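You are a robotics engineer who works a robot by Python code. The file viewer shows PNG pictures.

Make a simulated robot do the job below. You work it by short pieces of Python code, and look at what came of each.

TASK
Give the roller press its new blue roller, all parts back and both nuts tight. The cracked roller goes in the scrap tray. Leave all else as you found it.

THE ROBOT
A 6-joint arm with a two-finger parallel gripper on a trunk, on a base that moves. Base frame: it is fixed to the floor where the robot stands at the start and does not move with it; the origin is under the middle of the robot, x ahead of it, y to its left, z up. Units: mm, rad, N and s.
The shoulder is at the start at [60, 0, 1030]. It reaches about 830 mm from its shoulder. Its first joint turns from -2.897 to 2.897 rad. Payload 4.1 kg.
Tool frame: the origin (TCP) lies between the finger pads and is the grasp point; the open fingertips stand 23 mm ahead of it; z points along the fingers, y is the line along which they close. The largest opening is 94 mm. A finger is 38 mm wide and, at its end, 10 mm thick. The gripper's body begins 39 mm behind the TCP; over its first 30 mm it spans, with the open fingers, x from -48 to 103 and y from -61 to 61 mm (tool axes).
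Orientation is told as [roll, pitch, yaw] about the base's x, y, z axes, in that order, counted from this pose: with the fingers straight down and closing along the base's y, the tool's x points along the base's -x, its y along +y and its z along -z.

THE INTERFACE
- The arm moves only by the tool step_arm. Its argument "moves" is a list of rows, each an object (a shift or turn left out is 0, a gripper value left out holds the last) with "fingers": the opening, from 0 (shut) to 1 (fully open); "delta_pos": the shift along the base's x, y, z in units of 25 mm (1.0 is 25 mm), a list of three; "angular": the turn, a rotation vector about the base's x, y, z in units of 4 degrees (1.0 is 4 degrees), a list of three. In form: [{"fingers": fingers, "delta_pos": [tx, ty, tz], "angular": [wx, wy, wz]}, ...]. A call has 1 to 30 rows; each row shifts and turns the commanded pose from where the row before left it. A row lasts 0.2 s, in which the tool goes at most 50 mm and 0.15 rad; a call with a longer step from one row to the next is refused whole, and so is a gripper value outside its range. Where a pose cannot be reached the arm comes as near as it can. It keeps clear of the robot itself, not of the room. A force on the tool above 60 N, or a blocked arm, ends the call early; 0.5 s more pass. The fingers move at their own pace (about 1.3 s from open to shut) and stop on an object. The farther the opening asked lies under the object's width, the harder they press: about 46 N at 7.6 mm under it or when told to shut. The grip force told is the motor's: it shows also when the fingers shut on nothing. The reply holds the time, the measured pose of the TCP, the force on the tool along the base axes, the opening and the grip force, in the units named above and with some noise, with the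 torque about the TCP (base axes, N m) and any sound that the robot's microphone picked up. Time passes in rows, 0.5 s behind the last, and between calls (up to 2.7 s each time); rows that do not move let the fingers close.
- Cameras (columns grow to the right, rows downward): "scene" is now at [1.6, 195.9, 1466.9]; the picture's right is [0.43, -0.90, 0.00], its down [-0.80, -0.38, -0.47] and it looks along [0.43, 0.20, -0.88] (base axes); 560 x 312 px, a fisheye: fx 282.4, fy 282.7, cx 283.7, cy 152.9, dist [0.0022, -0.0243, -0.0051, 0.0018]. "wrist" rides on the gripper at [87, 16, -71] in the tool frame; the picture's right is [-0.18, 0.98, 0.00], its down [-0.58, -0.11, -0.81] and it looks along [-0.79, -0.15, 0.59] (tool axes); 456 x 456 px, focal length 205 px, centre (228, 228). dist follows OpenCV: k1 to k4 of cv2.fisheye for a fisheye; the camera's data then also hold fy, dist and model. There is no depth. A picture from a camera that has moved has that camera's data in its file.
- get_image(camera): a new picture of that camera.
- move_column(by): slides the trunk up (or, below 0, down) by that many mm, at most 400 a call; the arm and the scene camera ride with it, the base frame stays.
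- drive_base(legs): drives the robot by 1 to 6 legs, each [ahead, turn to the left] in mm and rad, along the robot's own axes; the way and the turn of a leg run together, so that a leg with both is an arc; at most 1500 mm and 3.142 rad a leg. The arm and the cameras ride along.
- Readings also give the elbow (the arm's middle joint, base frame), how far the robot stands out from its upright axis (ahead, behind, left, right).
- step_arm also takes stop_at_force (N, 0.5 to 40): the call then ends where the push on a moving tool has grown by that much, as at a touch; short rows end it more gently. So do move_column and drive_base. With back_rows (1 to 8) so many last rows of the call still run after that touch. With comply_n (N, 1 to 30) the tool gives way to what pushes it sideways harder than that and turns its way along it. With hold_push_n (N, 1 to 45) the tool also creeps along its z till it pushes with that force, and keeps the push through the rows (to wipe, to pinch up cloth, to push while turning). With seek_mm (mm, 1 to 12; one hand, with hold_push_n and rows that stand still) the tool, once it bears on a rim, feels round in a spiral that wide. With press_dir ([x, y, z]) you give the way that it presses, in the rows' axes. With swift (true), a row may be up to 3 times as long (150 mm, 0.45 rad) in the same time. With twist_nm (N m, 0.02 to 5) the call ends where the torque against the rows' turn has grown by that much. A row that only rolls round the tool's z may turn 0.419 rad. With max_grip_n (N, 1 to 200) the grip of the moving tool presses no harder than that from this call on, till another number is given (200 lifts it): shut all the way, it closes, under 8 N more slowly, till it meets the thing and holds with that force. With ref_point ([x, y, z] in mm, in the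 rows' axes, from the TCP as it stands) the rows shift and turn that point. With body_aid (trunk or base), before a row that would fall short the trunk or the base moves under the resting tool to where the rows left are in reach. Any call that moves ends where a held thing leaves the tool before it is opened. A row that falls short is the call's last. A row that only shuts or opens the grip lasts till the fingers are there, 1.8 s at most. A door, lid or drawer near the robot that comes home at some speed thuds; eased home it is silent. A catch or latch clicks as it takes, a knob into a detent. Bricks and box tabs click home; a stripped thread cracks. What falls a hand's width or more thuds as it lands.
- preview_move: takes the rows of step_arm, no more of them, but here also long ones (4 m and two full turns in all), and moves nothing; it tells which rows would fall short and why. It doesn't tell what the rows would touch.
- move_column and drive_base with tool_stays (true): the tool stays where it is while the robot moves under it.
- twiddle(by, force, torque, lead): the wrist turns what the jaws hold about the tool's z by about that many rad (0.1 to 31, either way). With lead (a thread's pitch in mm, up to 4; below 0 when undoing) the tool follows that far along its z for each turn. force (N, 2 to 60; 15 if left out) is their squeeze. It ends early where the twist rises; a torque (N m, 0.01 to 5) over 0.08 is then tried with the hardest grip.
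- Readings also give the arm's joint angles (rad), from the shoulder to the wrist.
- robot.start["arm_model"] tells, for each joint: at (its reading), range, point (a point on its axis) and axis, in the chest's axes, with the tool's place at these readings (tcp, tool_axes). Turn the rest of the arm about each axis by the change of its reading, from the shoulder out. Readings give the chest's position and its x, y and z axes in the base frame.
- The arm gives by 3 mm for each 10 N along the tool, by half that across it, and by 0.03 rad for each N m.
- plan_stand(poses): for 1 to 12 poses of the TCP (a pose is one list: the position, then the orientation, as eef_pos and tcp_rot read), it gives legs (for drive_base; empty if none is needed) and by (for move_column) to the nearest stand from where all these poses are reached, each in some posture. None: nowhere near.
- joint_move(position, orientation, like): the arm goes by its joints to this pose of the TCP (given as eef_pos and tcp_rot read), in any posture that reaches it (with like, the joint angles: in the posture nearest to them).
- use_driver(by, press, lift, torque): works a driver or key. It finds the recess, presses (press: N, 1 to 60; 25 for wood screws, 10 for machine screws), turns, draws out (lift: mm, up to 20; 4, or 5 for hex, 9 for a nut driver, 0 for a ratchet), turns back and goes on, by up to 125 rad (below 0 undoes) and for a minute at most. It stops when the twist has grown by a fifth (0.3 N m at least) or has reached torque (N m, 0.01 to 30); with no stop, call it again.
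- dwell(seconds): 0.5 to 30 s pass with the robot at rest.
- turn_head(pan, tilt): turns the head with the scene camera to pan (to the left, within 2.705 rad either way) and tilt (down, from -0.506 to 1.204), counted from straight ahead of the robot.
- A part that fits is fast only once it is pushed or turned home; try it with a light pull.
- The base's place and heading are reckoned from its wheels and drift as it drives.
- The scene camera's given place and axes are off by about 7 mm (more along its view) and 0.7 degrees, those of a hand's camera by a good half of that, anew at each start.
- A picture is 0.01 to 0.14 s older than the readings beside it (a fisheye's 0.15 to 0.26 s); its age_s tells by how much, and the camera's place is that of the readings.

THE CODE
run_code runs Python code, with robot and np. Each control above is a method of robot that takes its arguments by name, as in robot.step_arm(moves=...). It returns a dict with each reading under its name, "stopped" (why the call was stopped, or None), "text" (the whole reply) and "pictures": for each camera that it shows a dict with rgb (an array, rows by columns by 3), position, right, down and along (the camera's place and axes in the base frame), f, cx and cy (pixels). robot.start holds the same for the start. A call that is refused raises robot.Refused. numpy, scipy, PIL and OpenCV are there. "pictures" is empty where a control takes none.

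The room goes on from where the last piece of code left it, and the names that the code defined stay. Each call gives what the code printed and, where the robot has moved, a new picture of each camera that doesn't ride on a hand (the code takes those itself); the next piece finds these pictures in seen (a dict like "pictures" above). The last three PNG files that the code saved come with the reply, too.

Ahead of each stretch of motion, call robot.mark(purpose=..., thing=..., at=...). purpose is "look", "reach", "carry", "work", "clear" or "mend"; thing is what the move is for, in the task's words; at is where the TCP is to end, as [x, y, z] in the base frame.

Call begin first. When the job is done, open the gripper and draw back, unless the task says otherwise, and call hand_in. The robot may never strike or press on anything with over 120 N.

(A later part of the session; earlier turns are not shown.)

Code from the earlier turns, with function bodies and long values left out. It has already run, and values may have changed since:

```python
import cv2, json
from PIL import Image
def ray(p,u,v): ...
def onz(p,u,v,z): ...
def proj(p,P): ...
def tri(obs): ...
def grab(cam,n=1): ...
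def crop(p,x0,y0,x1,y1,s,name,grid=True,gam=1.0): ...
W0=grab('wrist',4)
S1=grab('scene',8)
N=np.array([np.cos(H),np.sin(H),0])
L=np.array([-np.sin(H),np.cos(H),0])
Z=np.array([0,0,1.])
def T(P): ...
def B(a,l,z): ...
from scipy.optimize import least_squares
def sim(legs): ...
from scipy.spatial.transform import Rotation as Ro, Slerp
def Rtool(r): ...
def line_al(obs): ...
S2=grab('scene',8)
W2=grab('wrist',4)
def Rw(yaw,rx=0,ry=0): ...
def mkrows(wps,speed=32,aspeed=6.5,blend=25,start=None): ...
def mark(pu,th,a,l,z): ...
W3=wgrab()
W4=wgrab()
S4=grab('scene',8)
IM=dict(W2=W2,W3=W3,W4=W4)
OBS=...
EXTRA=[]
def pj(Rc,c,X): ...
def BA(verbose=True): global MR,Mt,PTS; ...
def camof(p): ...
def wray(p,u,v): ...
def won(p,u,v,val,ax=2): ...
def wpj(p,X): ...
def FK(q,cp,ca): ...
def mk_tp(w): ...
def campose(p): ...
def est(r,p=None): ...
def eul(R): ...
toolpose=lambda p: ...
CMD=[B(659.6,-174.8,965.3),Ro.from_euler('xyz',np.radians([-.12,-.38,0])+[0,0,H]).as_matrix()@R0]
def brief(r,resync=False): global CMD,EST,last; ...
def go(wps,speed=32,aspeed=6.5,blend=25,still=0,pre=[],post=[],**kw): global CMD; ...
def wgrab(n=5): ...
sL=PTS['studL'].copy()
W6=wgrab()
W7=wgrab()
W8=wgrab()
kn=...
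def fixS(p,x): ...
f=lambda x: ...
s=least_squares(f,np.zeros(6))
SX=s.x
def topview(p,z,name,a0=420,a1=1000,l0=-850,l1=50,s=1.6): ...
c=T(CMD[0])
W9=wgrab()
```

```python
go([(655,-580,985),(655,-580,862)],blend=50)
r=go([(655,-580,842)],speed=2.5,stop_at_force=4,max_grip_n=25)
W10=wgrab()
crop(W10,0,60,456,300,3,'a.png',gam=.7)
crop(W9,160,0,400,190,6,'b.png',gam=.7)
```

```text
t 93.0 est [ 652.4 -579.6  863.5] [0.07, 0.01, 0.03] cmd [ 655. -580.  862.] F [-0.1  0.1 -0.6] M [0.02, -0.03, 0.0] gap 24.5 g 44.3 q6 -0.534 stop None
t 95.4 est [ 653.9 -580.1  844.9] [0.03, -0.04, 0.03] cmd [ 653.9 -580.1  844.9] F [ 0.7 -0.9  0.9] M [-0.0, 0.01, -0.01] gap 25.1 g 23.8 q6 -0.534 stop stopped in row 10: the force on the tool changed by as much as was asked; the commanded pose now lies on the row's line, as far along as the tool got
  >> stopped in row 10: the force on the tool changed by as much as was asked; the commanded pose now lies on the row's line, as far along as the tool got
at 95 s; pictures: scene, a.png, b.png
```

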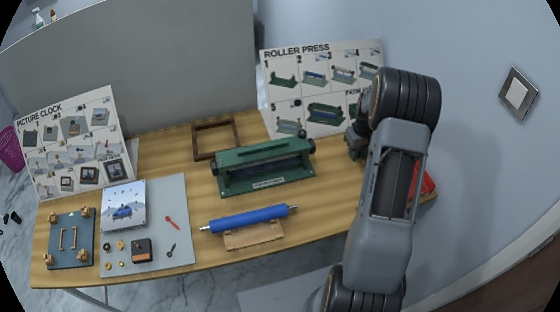

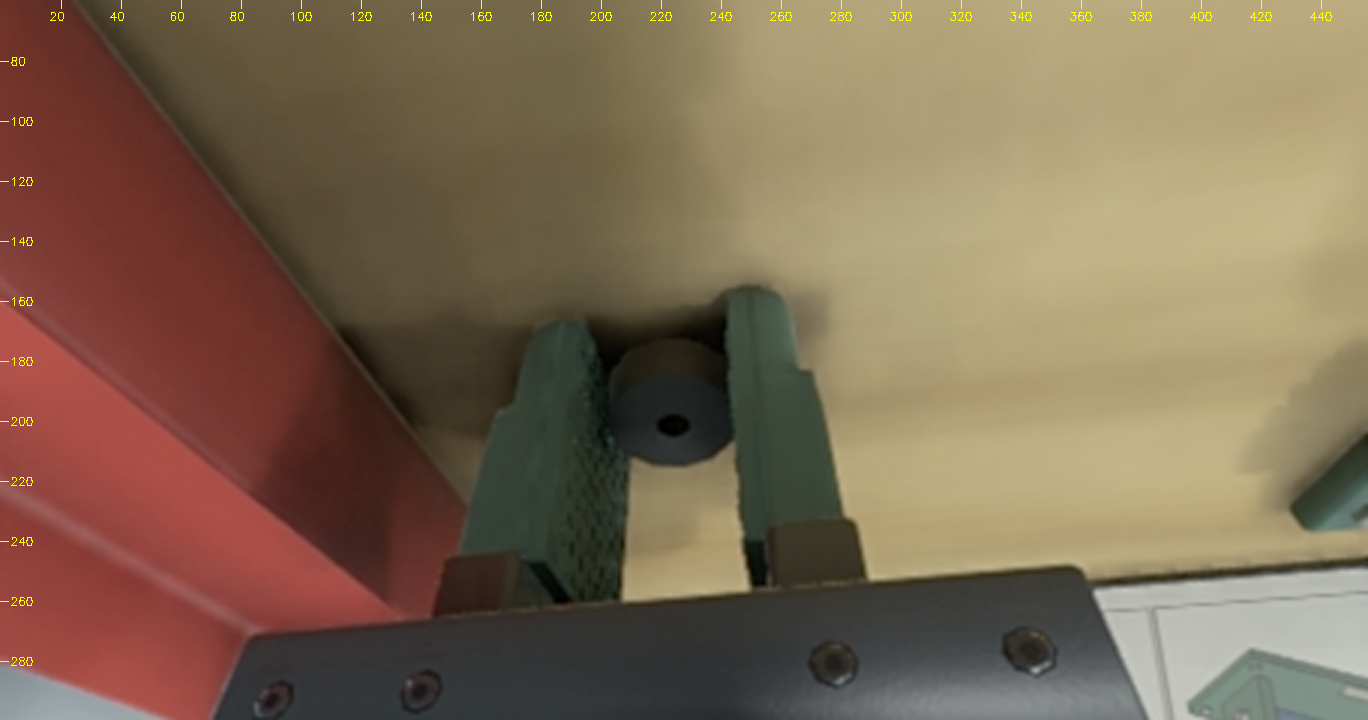

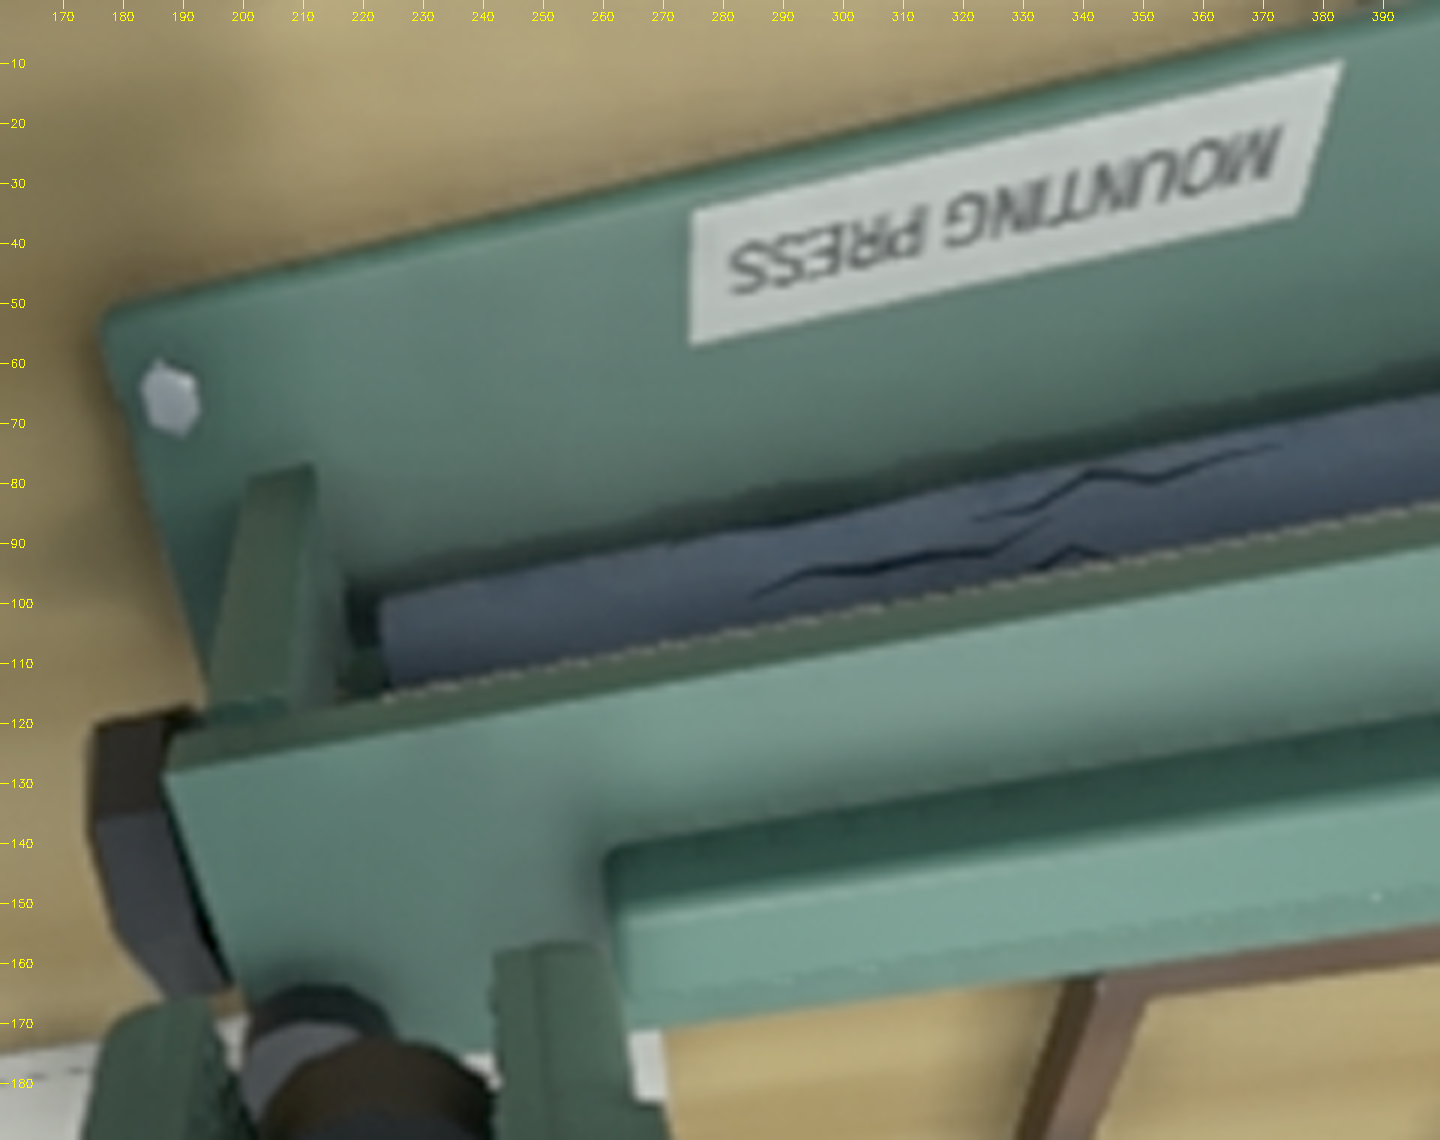

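```python
CMD=[B(655,-580,844.5),Rw(0)]
IM['W9']=W9
OBS['screwR'].append(('W9',187.9,65.8));OBS['lab1'].append(('W9',375.7,35.2));OBS['lab2'].append(('W9',383.2,9.5));OBS['lab3'].append(('W9',274.8,34.8));OBS['lab4'].append(('W9',274.3,57.2));OBS['brFR'].append(('W9',186.7,128.5));OBS['cheekR'].append(('W9',211.8,76.7))
BA(['studL','screwR','screwL','brFR','brBL'])
print('studR',won(W2,212.2,208,PTS['studL'][2]),PTS['brFR']+PTS['brBL']-PTS['studL'])
print('guide 2x nut',T(tri([(W2,212.2,246.7),(W9,212,250),(S1,234.8,132.3),(W0,408,268.7)])[0]), T(tri([(W2,212.2,246.7),(W9,212,250)])[0]))
def touch(a,l,z,f=4,speed=2.5,**kw):
    global CMD
    c0=[CMD[0].copy(),CMD[1].copy()];r=go([(a,l,z)],speed=speed,stop_at_force=f,**kw)
    if r['stopped'] and "row's line" in r['stopped']:
        d=B(a,l,z)-c0[0];d/=np.linalg.norm(d);CMD=[c0[0]+d*((EST[0]-c0[0])@d),c0[1]]
    return r
NUT1=(655,-580,844.5)
mark('clear','left nut',655,-580,900)
go([],pre=[dict(fingers=.45)])
mark('reach','right nut',692,-404.7,946.5)
go([(655,-580,925),(685,-440,1005),(692,-404.7,995)],blend=35)
W11=wgrab()
go([(692,-404.7,966)],speed=15,still=1)
W12=wgrab()
crop(W11,0,0,456,280,3,'a.png',gam=.7);crop(W11,170,70,280,180,8,'b.png',gam=.7);crop(W12,170,110,280,220,8,'c.png',gam=.7)
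```

```text
mount [0.03, -0.11, -0.27, -2.88, 1.39, 1.8] sd [0.07, 0.17, 0.14, 0.72, 0.42, 1.0] cost 17.6 hand [[18.2, 47.3, 22.9], [-18.0, 47.2, 23.0]]
studL [ 658.6 -174.2  937.6] sd [0.6 0.5 1.2] [[0.2, 0.2], [0.2, 0.1], [0.4, 0.2], [-0.1, -0.1], [-0.2, -0.2], [-0.1, -0.1]]
screwL [ 633.3 -158.9  830.9] sd [0.6 0.6 1.6] [[0.1, -0.2], [-0.0, -0.1], [-0.0, 0.2]]
screwR [ 631.7 -418.9  830.9] sd [0.9 0.7 1.6] [[0.1, -0.0], [-0.1, 0.1], [0.0, -0.0]]
brFR [ 648.2 -415.   920.8] sd [1.2 0.6 1.8] [[0.0, 0.4], [0.0, -0.4], [-0.0, 0.1]]
brBL [ 702.3 -163.5  921.1] sd [0.5 0.4 1. ] [[-0.6, -0.3], [0.3, -0.0], [0.2, 0.2], [0.4, 0.2], [0.3, -0.1]]
studR [ 691.1 -404.1  937.6] [ 691.9 -404.3  904.3]
guide 2x nut [ 845.9 -447.8  920.3] [ 790.6 -433.7  947.7]
t 96.2 est [ 653.9 -580.   844.9] [0.03, -0.04, 0.03] cmd [ 655.  -580.   844.5] Fm [ 0.  -0.1  0.2] M [0.0, 0.0, 0.04] gap 42.2 g 0.0 q6 -0.534 stop None
t 98.9 est [ 691.7 -404.6  996.3] [0.02, -0.07, 0.04] cmd [ 692.  -404.7  995. ] F [ 0.8 -0.   0.2] M [0.0, -0.01, -0.04] gap 42.2 g 0.0 q6 -0.162 stop None
t 100.0 est [ 691.8 -405.2  967.1] [-0.02, -0.05, 0.05] cmd [ 692.  -404.7  966. ] F [0.1 0.4 0.3] M [0.02, -0.02, -0.03] gap 42.2 g 0.1 q6 -0.164 stop None
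at 100 s; pictures: scene, a.png, b.png, c.png
```

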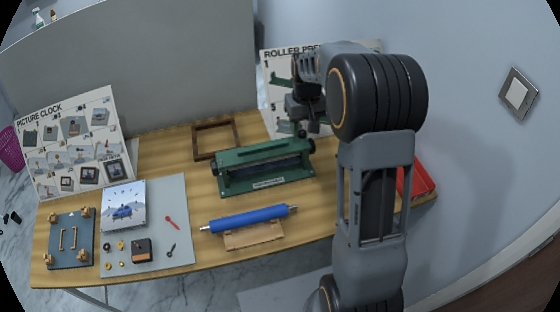

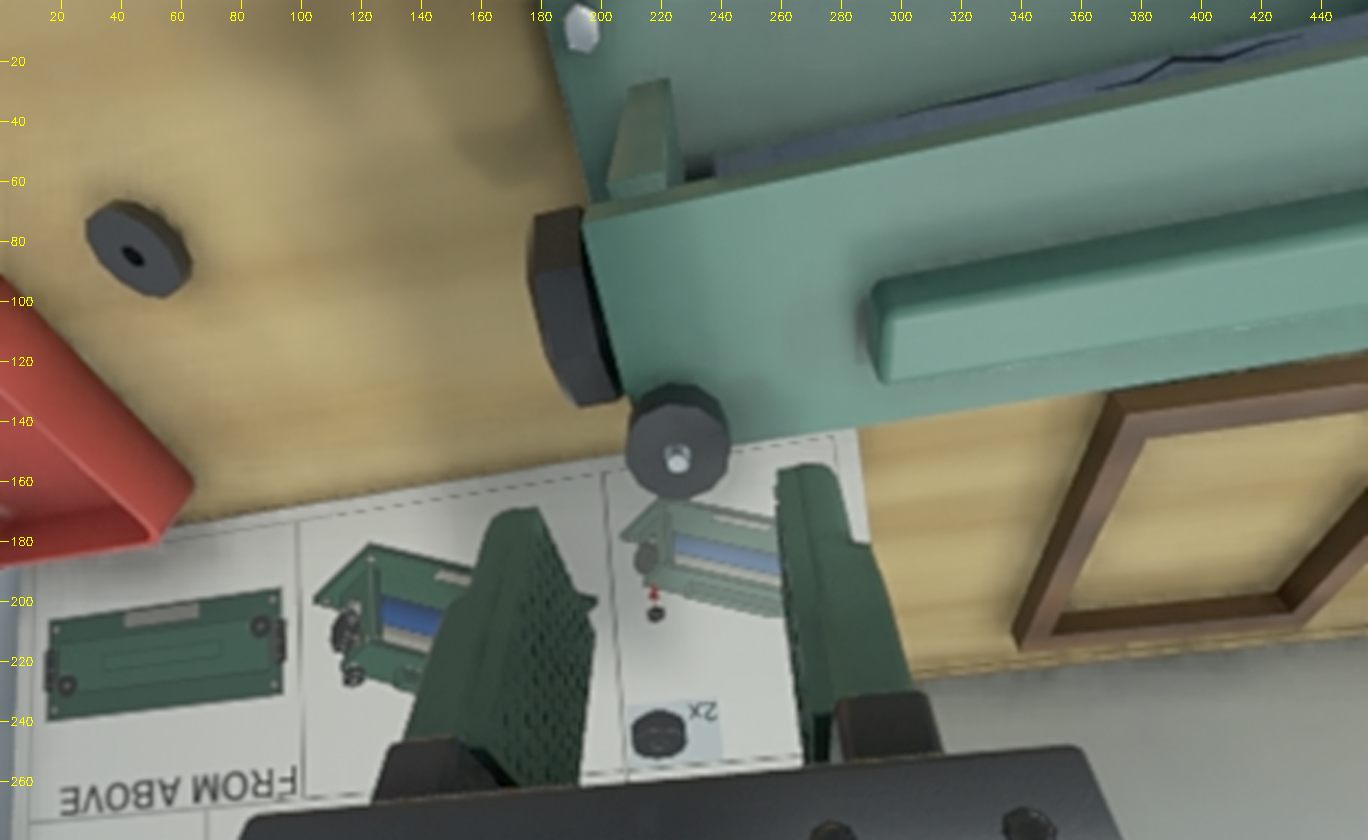

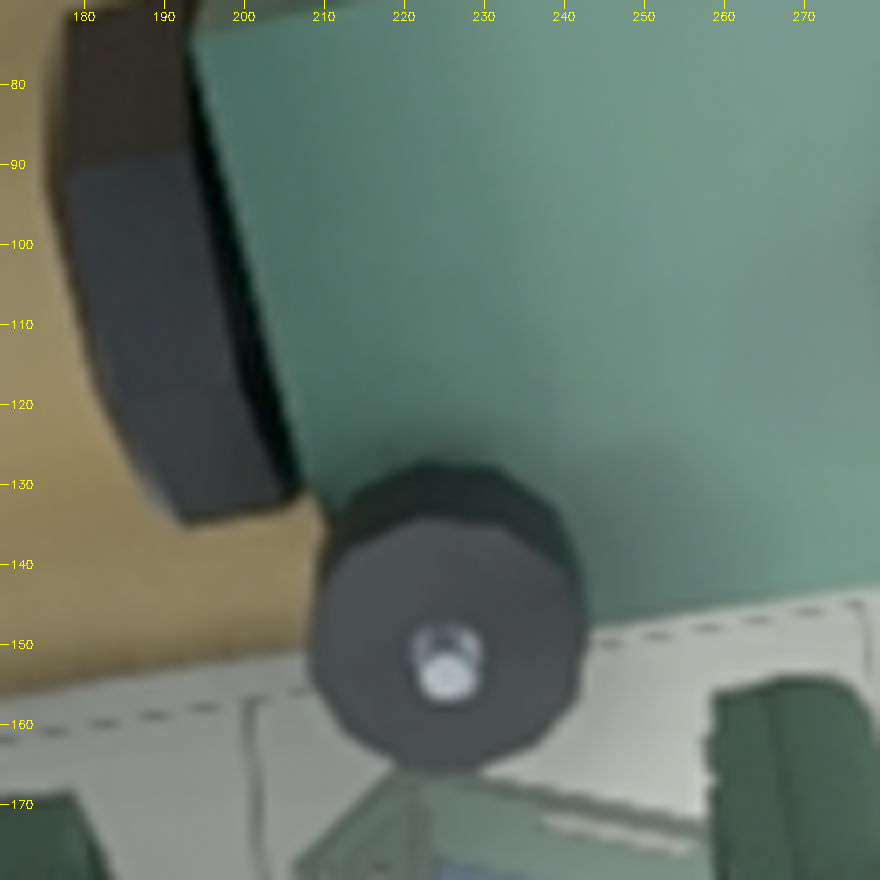

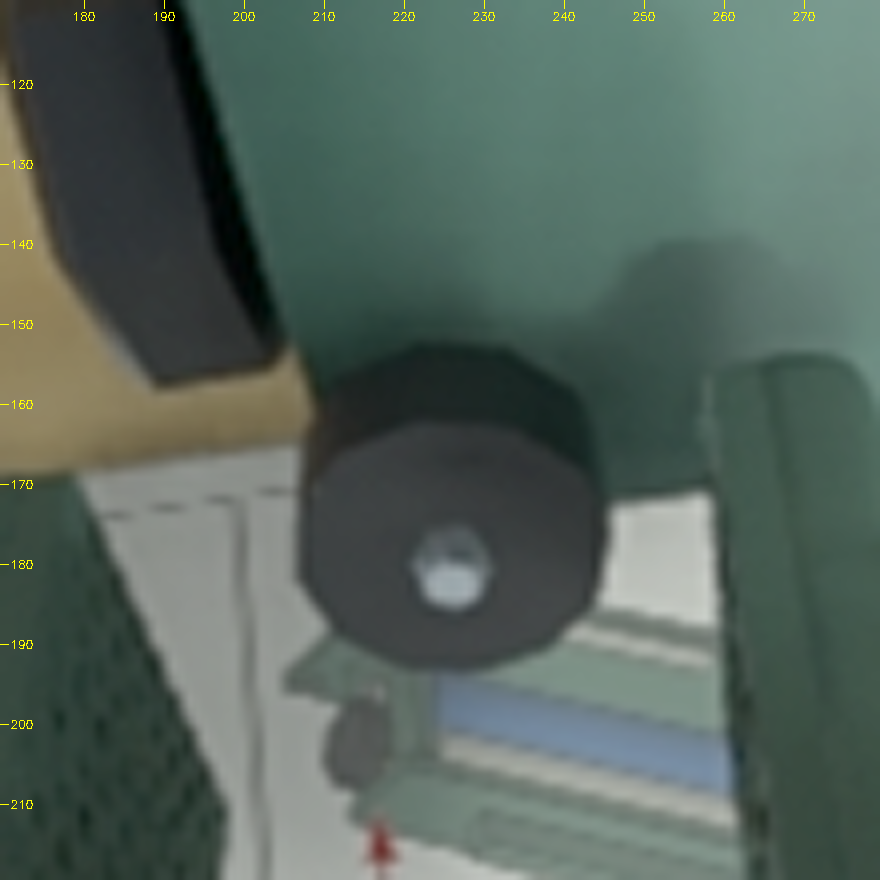

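```python
IM['W11']=W11;IM['W12']=W12
OBS['studR']=[('W2',212.2,208),('W11',225.4,154),('W12',225.8,182.6)]
OBS['brFR'].append(('W11',193.3,74));OBS['screwR'].append(('W11',193.5,9));OBS['cheekR'].append(('W11',222.5,25.5))
EXTRA.append(lambda D:np.array([D['studL'][2]-D['studR'][2],D['brFR'][2]-D['brBL'][2]])/.2)
BA(['studL','studR','screwR','screwL','brFR','brBL'])
Sx=fixS(seen['scene'],SX)
for o in ([(W2,212.2,246.7),(W11,219.3,244.3),(W9,212,250)],[(W2,211.7,223.7),(W11,218.3,204.3),(W9,211.3,215.7)],[(W3,64.5,220),(W9,97,218.5),(W11,87,208.3)],[(W2,241.7,228.3),(W3,184.3,223.3),(W4,73,228.2)]):
    X,e=tri(o);print(T(X),e)
print('nut1',won(W11,44,85,833),won(W11,44,85,830))
```

```text
mount [0.04, -0.17, -0.29, -2.76, 1.37, 1.86] sd [0.07, 0.16, 0.12, 0.63, 0.38, 0.99] cost 19.4 hand [[18.2, 47.3, 22.9], [-18.1, 47.2, 23.0]]
studL [ 658.6 -174.2  937.7] sd [0.5 0.5 1.1] [[0.1, 0.2], [0.2, 0.1], [0.4, 0.2], [-0.1, -0.1], [-0.2, -0.2], [-0.1, -0.0]]
screwL [ 633.3 -159.   831.1] sd [0.5 0.6 1.4] [[0.1, -0.2], [-0.0, -0.1], [-0.0, 0.2]]
screwR [ 631.9 -418.7  831.1] sd [0.7 0.6 1.4] [[0.1, -0.1], [0.0, 0.1], [0.1, 0.0], [-0.1, -0.1]]
brFR [ 648.  -414.8  921.2] sd [0.5 0.5 1. ] [[-0.0, 0.3], [-0.1, -0.5], [-0.1, -0.0], [0.1, 0.1]]
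brBL [ 702.4 -163.5  921.2] sd [0.4 0.4 1. ] [[-0.6, -0.3], [0.3, -0.0], [0.2, 0.2], [0.4, 0.2], [0.3, -0.1]]
studR [ 693.1 -404.1  937.7] sd [0.7 0.5 1.2] [[0.2, 0.7], [-0.0, -0.0], [-0.0, -0.1]]
[ 807.7 -438.3  938. ] [[0.3, 0.3], [-0.4, -1.0], [-0.1, 0.4]]
[ 798.7 -439.5  882.1] [[0.4, 0.2], [-0.8, -0.3], [0.1, 0.0]]
[ 787.7 -634.8  866. ] [[0.4, 0.8], [-0.1, -0.5], [-0.4, -0.5]]
[ 743.1 -358.9  941.3] [[4.2, -1.9], [-8.2, -2.6], [5.5, 6.3]]
nut1 [ 655.  -579.5  833. ] [ 655.6 -581.9  830. ]
at 100 s; pictures: none, as the robot has not moved
```

```python
sL=PTS['studL'].copy();sR=PTS['studR'].copy()
go([(sR[0],sR[1],946.5,0)],speed=10,still=1,max_grip_n=200)
W13=wgrab()
mark('work','right nut',sR[0],sR[1],956)
brief(robot.twiddle(by=-31,lead=-1.1,torque=1.5,force=20),True)
W14=wgrab()
crop(W13,150,120,320,270,6,'a.png',gam=.7);crop(W14,0,0,456,300,3,'b.png',gam=.7)
print(wpj(W13,sR))
```

```text
t 101.2 est [ 693.8 -404.9  947.6] [0.0, 0.01, 0.02] cmd [ 693.1 -404.1  946.5] F [-0.   0.4 -1. ] M [0.02, -0.01, -0.02] gap 42.2 g 0.0 q6 -0.162 stop None
t 162.4 est [ 692.8 -403.6  956.9] [0.59, 0.77, 141.14] cmd [ 692.8 -403.6  956.9] F [ 0.7  0.  -0.1] M [0.05, 0.02, -0.01] gap 25.2 g 17.5 q6 -2.632 stop it has come off its thread and is still held
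  >> fingers rolled: -27.576
  >> strokes: 10
  >> stopped: it has come off its thread and is still held
[224.2 203.3]
at 162 s; pictures: scene, a.png, b.png
```

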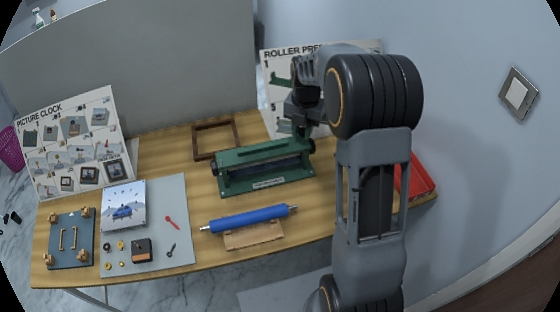

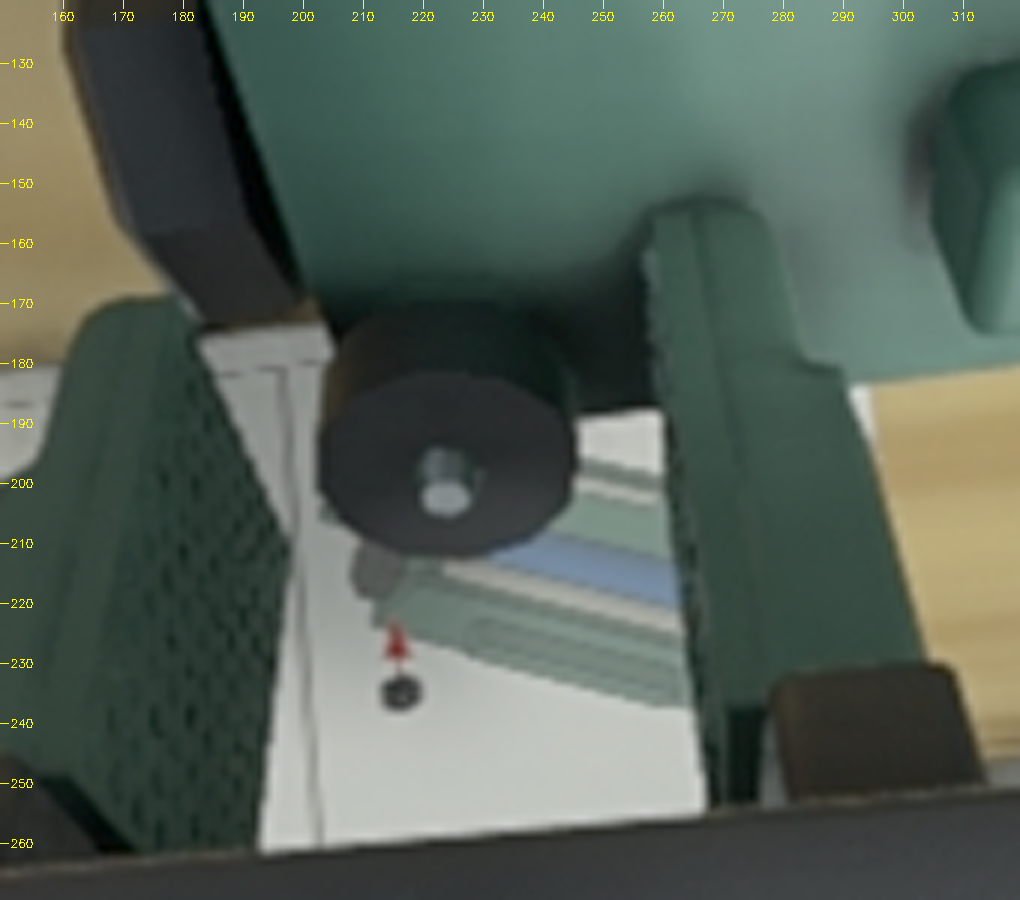

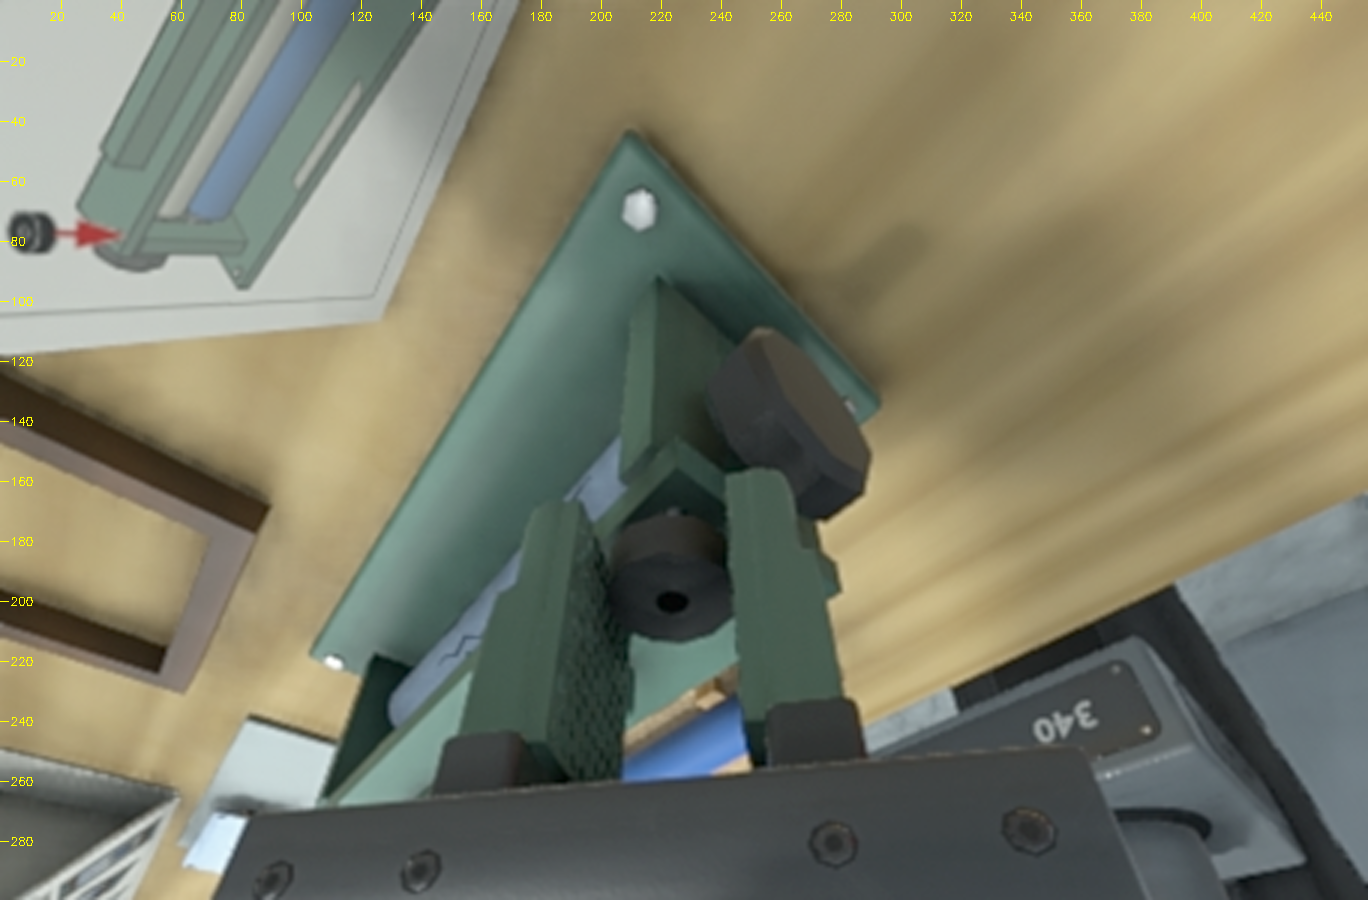

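```python
mark('carry','right nut',655,-510,845)
c=T(CMD[0])
go([(c[0],c[1],975)],speed=8,max_grip_n=25)
go([(c[0]-5,c[1]-5,995),(655,-510,975,90),(655,-510,855)],blend=35,speed=28)
touch(655,-510,841,speed=2)
W15=wgrab()
crop(W15,0,0,456,300,3,'a.png',gam=.7)
```

```text
t 163.5 est [ 692.1 -404.2  976.5] [0.6, 0.75, 141.13] cmd [ 692.8 -403.6  975. ] F [-0.1  0.1  0. ] M [0.03, 0.02, 0.0] gap 25.1 g 22.1 q6 -2.632 stop None
t 166.9 est [ 655.2 -509.9  856.3] [0.02, 0.13, 90.06] cmd [ 655. -510.  855.] F [-0.4 -0.4  0.6] M [-0.01, -0.01, -0.03] gap 25.1 g 22.9 q6 -1.972 stop None
t 169.1 est [ 654.1 -510.3  846.1] [0.09, 0.23, 90.06] cmd [ 654.1 -510.3  846.1] F [ 0.1 -0.9  1. ] M [0.01, 0.03, -0.05] gap 25.1 g 22.6 q6 -1.974 stop stopped in row 8: the force on the tool changed by as much as was asked; the commanded pose now lies on the row's line, as far along as the tool got
  >> stopped in row 8: the force on the tool changed by as much as was asked; the commanded pose now lies on the row's line, as far along as the tool got
at 169 s; pictures: scene, a.png
```

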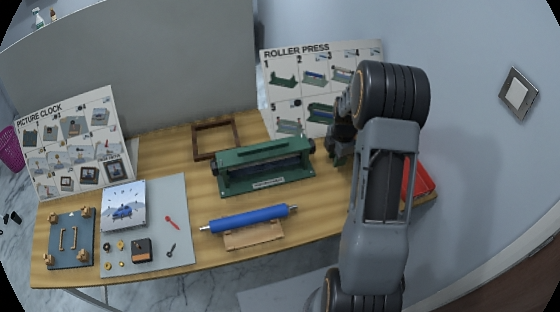

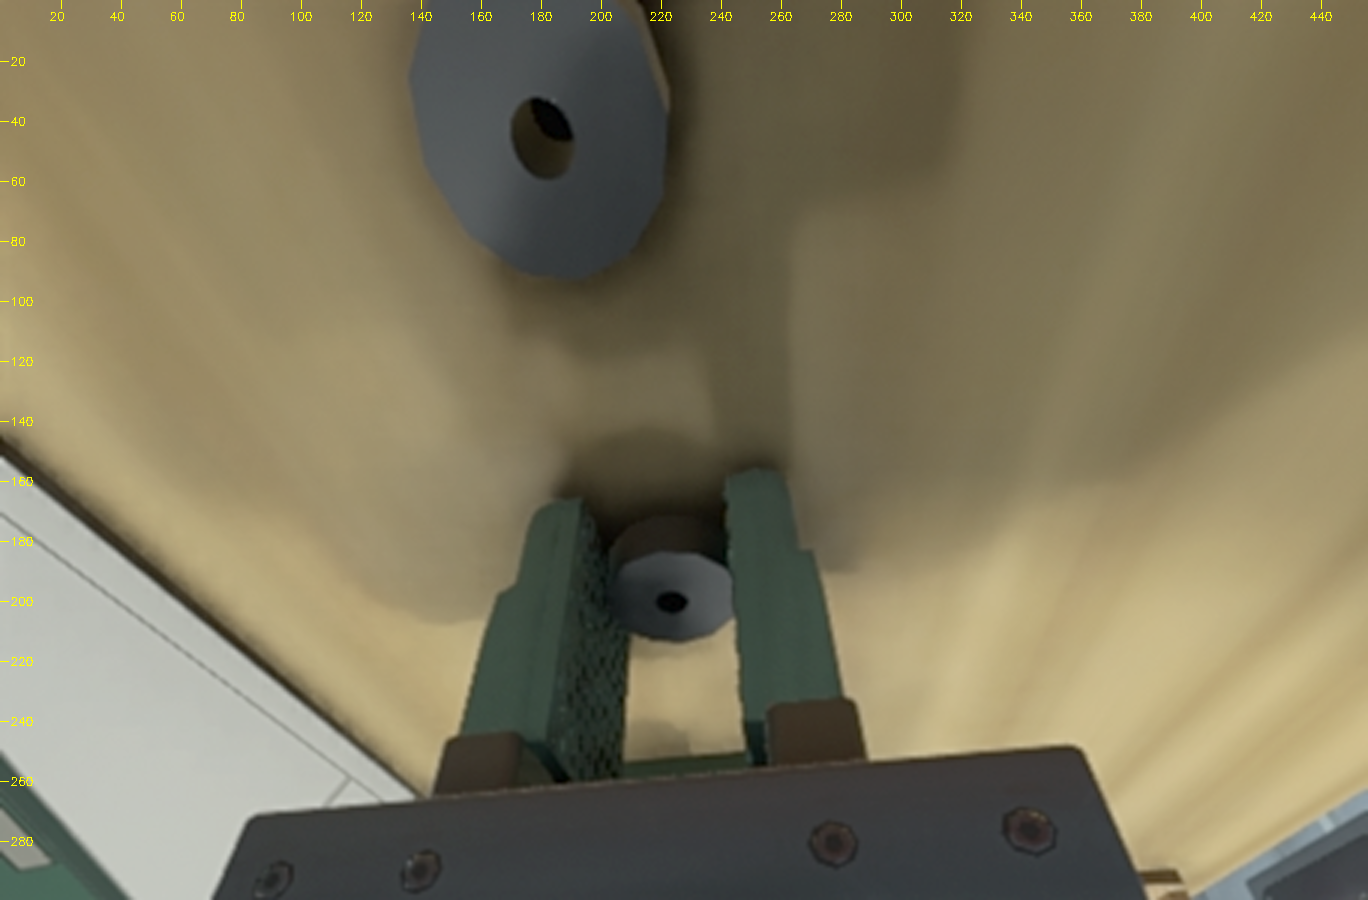

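```python
NUT2=(655,-510,845.3);CMD=[B(*NUT2),Rw(90)]
mark('clear','right nut',655,-510,920)
go([],pre=[dict(fingers=.45)])
YP=89.65
mark('reach','bridge of the roller press',675.6,-289.2,947)
go([(655,-510,935),(675.6,-370,1020,YP,.55)],blend=40,still=1)
W16=wgrab()
go([(675.6,-289.2,975,YP,.4)],still=1)
W17=wgrab()
crop(W16,100,0,360,280,4,'a.png',gam=.7);crop(W17,60,0,400,280,4,'b.png',gam=.7)
topview(W16,921.2,'c.png',620,730,-440,-140,5)
```

```text
t 170.1 est [ 654.1 -510.3  846.1] [0.09, 0.23, 90.06] cmd [ 655.  -510.   845.3] Fm [0.2 0.1 0.3] M [-0.03, 0.01, -0.01] gap 42.3 g 0.0 q6 -1.974 stop None
t 172.7 est [ 676.3 -369.6 1020.4] [-0.01, 0.15, 90.06] cmd [ 675.6 -370.  1020. ] F [ 0.7 -0.3 -0.2] M [-0.01, -0.0, -0.04] gap 52.1 g 0.1 q6 -1.662 stop None
t 174.1 est [ 675.4 -288.7  975.6] [-0.18, 0.16, 89.56] cmd [ 675.6 -289.2  975. ] F [-0.2 -0.2 -0.2] M [0.01, 0.01, 0.01] gap 38.1 g 0.1 q6 -1.47 stop None
at 174 s; pictures: scene, a.png, b.png, c.png
```

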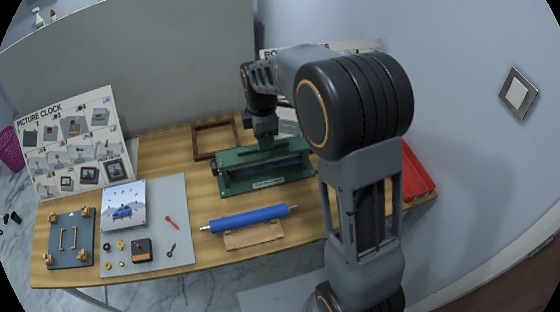

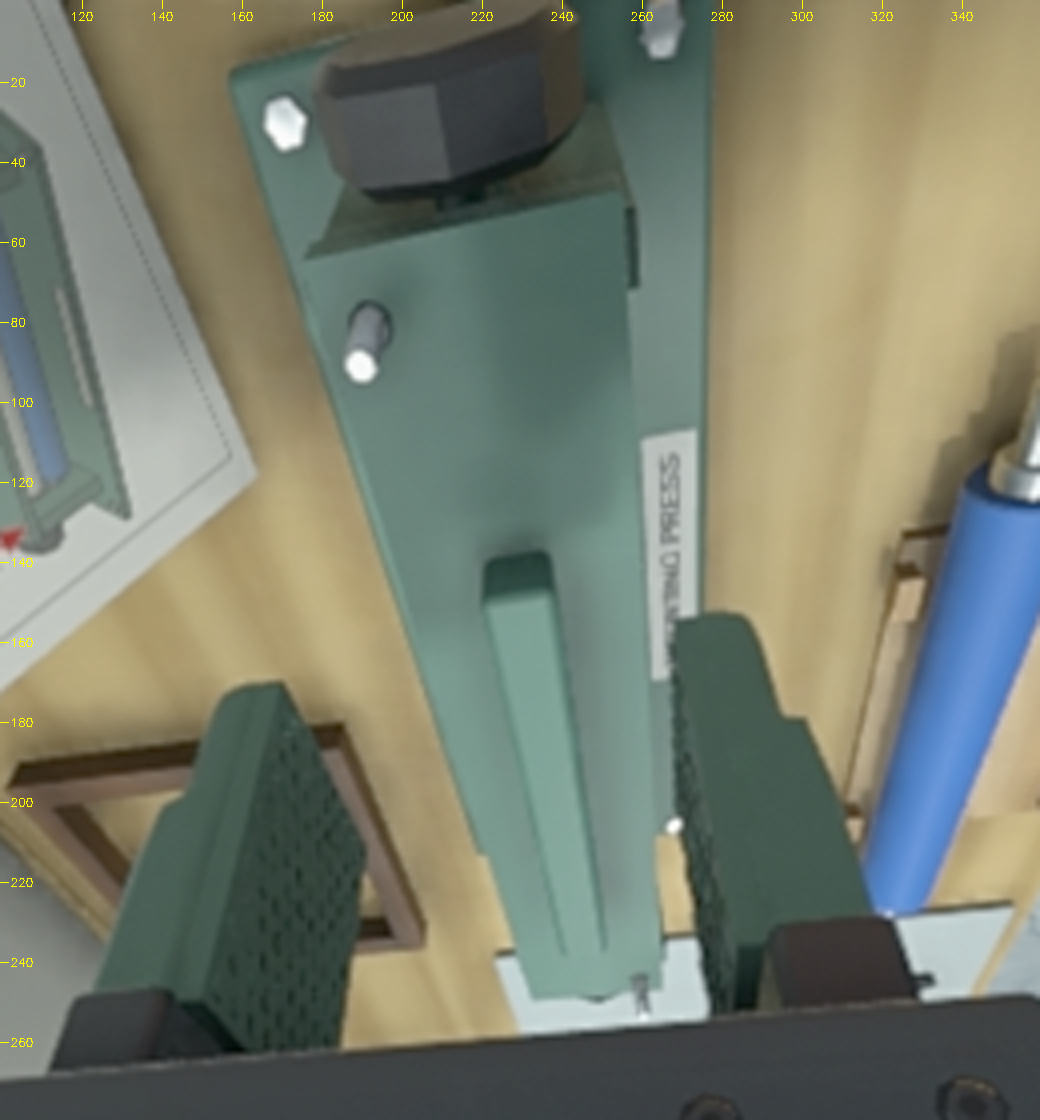

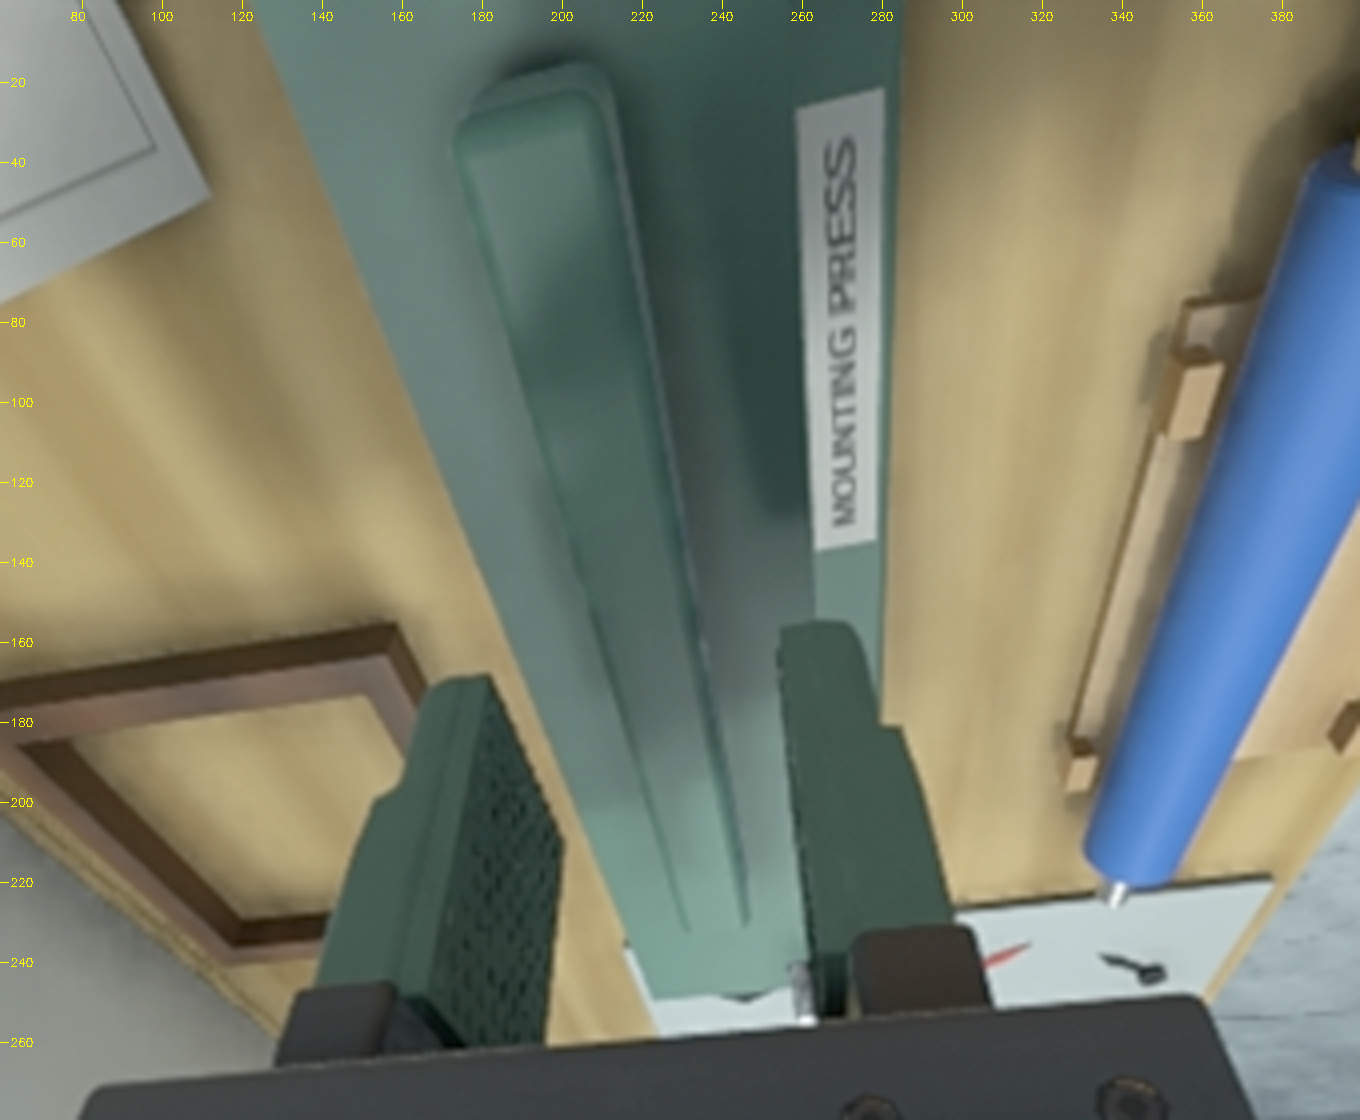

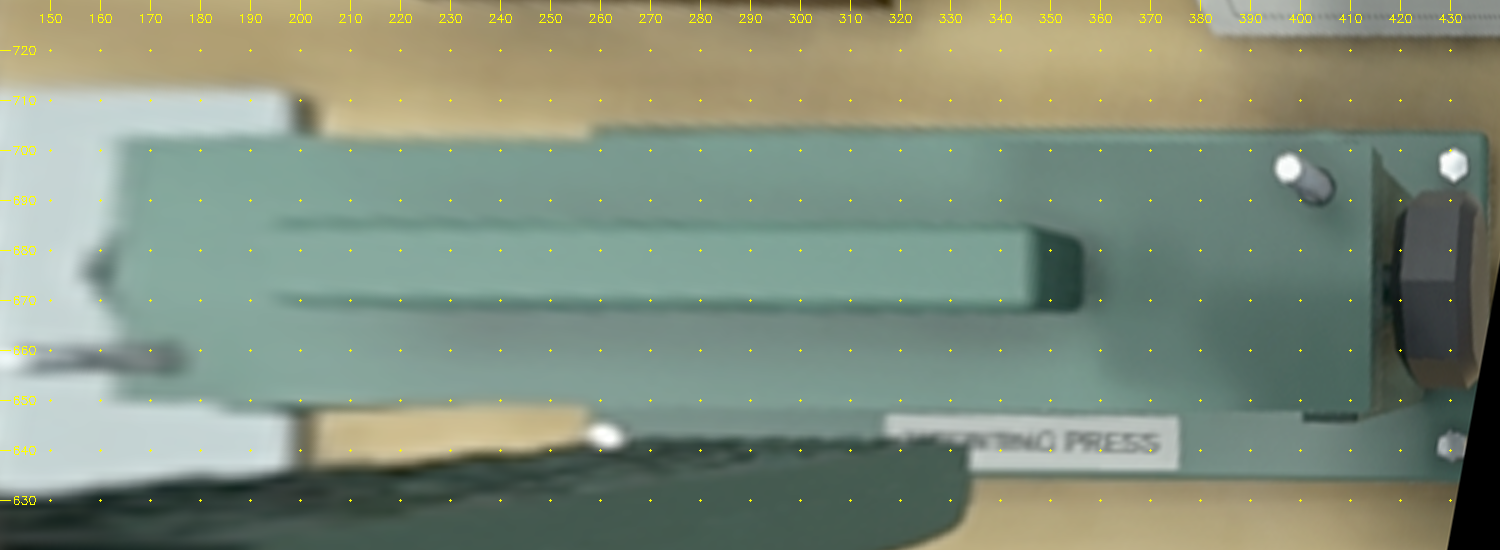

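```python
IM.update(W13=W13,W14=W14,W16=W16,W17=W17)
OBS['studR']+=[('W13',223.8,202.3),('W16',189.8,91)];OBS['studL']+=[('W16',260.5,253)]
OBS['brFR']+=[('W16',253.7,47.5)];OBS['brBL']+=[('W16',232,249),('W17',223,249.3)]
OBS['lab3']+=[('W16',273.2,106.5),('W17',280.2,21)];OBS['lab2']+=[('W17',278.5,134.3)]
OBS['screwBR']=[('W14',212.8,69.2),('W16',171,30)];OBS['screwBL']=[('W14',111,220.3),('W8',167.3,31.2)]
OBS['brBR']=[('W16',175.5,64.5),('W14',224.3,154.7)];OBS['screwL']+=[('W16',268.2,205.7)]
OBS['brFL']=[('W16',264.5,247),('W5',239.7,148.5),('W6',241.3,169)]
EXTRA.append(lambda D:np.array([D['screwBR'][2]-D['screwR'][2],D['screwBL'][2]-D['screwR'][2],D['brFR'][2]-D['brBR'][2],D['brFR'][2]-D['brFL'][2]])/.2)
BA()
ctr=np.mean([PTS[k] for k in('brFL','brFR','brBL','brBR')],0);print(ctr,(PTS['studL']+PTS['studR'])/2,np.mean([PTS[k] for k in('screwL','screwR','screwBL','screwBR')],0))
for a,b in [('brFL','brFR'),('brBL','brBR'),('screwL','screwR'),('screwBL','screwBR')]:
    d=PTS[a]-PTS[b];print(round(np.degrees(d[0]/d[1]),2))
```

```text
mount [0.05, -0.21, -0.29, -2.38, 1.68, 1.59] sd [0.06, 0.11, 0.1, 0.42, 0.33, 0.95] cost 26.6 hand [[18.3, 47.4, 22.9], [-18.1, 47.3, 23.0]]
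studL [ 658.1 -173.9  938.2] sd [0.4 0.3 1. ] [[0.2, 0.2], [0.2, 0.1], [0.3, 0.1], [-0.2, -0.2], [-0.1, -0.1], [-0.1, -0.0], [-0.4, 0.2]]
screwL [ 633.2 -158.7  831.4] sd [0.4 0.5 1.2] [[0.1, -0.2], [-0.1, -0.1], [0.0, 0.2], [0.2, -0.0]]
screwR [ 631.7 -418.3  831.4] sd [0.5 0.4 1.2] [[0.1, -0.1], [0.0, 0.1], [0.1, 0.1], [-0.1, -0.1]]
mat [740.7 -54.1 826.4] sd [0.5 0.9 1.5] [[-0.3, -0.2], [-0.4, 0.0], [-0.1, -0.3], [-0.4, 0.3]]
lab1 [ 640.8 -243.3  829.6] sd [0.4 0.4 1.1] [[-0.3, 0.1], [-0.1, -0.1], [0.2, -0.2], [0.1, 0.2], [-0.0, -0.1]]
lab2 [ 624.5 -243.2  829.5] sd [0.4 0.4 1.1] [[-0.2, 0.3], [-0.2, 0.2], [-0.1, -0.2], [0.2, -0.0], [-0.1, 0.0]]
lab3 [ 624.  -333.7  829.6] sd [0.4 0.4 1.1] [[0.2, -0.0], [0.0, 0.2], [0.1, 0.1], [-0.2, -0.3], [-0.1, 0.0], [0.0, -0.0]]
lab4 [ 640.7 -333.8  829.6] sd [0.4 0.4 1.1] [[-0.1, -0.4], [-0.1, -0.2], [-0.0, 0.2], [0.1, 0.1]]
brFR [ 647.9 -414.4  921.1] sd [0.4 0.3 1. ] [[0.1, 0.2], [0.1, -0.6], [0.1, -0.0], [0.3, 0.3], [0.2, -0.4]]
ribFL [ 669.  -220.1  937.1] sd [0.8 0.5 1.5] [[-0.0, 0.4], [0.0, -0.3]]
ribFR [ 669.5 -357.7  935.7] sd [0.8 0.4 1.2] [[-0.1, -0.0], [0.1, 0.6], [-0.0, -0.4]]
cheekL [ 645.6 -179.7  832. ] sd [0.5 0.5 1.6] [[0.1, 0.1], [-0.2, -0.2], [0.2, -0.1], [-0.1, 0.1]]
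cheekR [ 645.2 -397.6  830.5] sd [0.5 0.4 1.3] [[0.4, -0.5], [0.2, -0.3], [-0.2, 0.1], [-0.2, 0.3], [0.0, 0.1]]
brBL [ 702.4 -163.3  921.1] sd [0.3 0.3 1. ] [[-0.7, -0.2], [0.2, -0.1], [0.2, 0.1], [0.3, 0.1], [0.2, -0.2], [0.3, 0.5], [-0.1, 0.0]]
frFL [772.2 -91.9 839.3] sd [2.7 4.7 5.8] [[0.2, -0.1], [-0.2, 0.1]]
knobv [ 660.2 -147.1  908.2] sd [0.6 0.8 1.8] [[-0.1, 0.4], [-0.1, -0.3], [0.3, -0.0]]
axR [ 529.6 -336.7  846.2] sd [0.5 0.6 1.3] [[-0.1, 0.1], [-0.1, 0.0]]
studR [ 692.4 -403.7  938.2] sd [0.4 0.3 1. ] [[0.2, 0.5], [-0.2, -0.3], [-0.0, -0.2], [0.1, 0.2], [-0.1, 0.0]]
screwBR [ 717.  -418.9  831.4] sd [0.4 0.4 1.2] [[-0.1, -0.0], [0.1, -0.1]]
screwBL [ 718.7 -159.1  831.4] sd [0.5 0.5 1.2] [[-0.3, -0.1], [0.1, 0.1]]
brBR [ 700.7 -414.7  921.1] sd [0.4 0.4 1. ] [[-0.3, 0.2], [0.3, 0.0]]
brFL [ 649.4 -162.9  921.1] sd [0.4 0.4 1. ] [[0.4, -0.3], [0.2, 0.2], [-0.1, -0.1]]
[ 675.1 -288.8  921.1] [ 675.2 -288.8  938.2] [ 675.2 -288.8  831.4]
0.32
0.4
0.32
0.38
at 174 s; pictures: none, as the robot has not moved
```

```python
sL=PTS['studL'].copy();sR=PTS['studR'].copy();PA,PL=675.2,-288.8
go([(PA,PL,947,YP)],speed=12,max_grip_n=200,still=1,post=[dict(fingers=0)])
W18=wgrab()
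mark('carry','bridge of the roller press',545,-497,870)
r=go([(PA,PL,972)],speed=5,stop_at_force=14)
if not r['stopped']:
    go([(PA,PL,1010)],speed=15,still=2)
W19=wgrab();S19=grab('scene',8)
crop(W18,60,0,400,280,3,'a.png',gam=.7);crop(W19,60,0,400,280,3,'b.png',gam=.7);crop(S19,190,90,340,210,9,'c.png',gam=.7)
```

```text
t 176.4 est [ 675.1 -289.3  947.8] [-0.09, 0.09, 89.59] cmd [ 675.2 -288.8  947. ] Fm [-0.1  0.4  0.1] M [0.21, -0.06, 0.05] gap 16.0 g 46.2 q6 -1.473 stop None
t 178.3 est [ 675.1 -288.4  972.4] [-0.09, 0.13, 89.59] cmd [ 675.2 -288.8  972. ] F [-0.7 -0.4 -4.5] M [0.02, 0.01, 0.0] gap 16.0 g 46.1 q6 -1.471 stop None
t 179.8 est [ 674.7 -288.8 1010.5] [-0.11, 0.14, 89.57] cmd [ 675.2 -288.8 1010. ] Fm [-0.3 -0.1 -4.7] M [0.03, -0.03, -0.02] gap 16.0 g 45.8 q6 -1.473 stop None
at 180 s; pictures: scene, a.png, b.png, c.png
```

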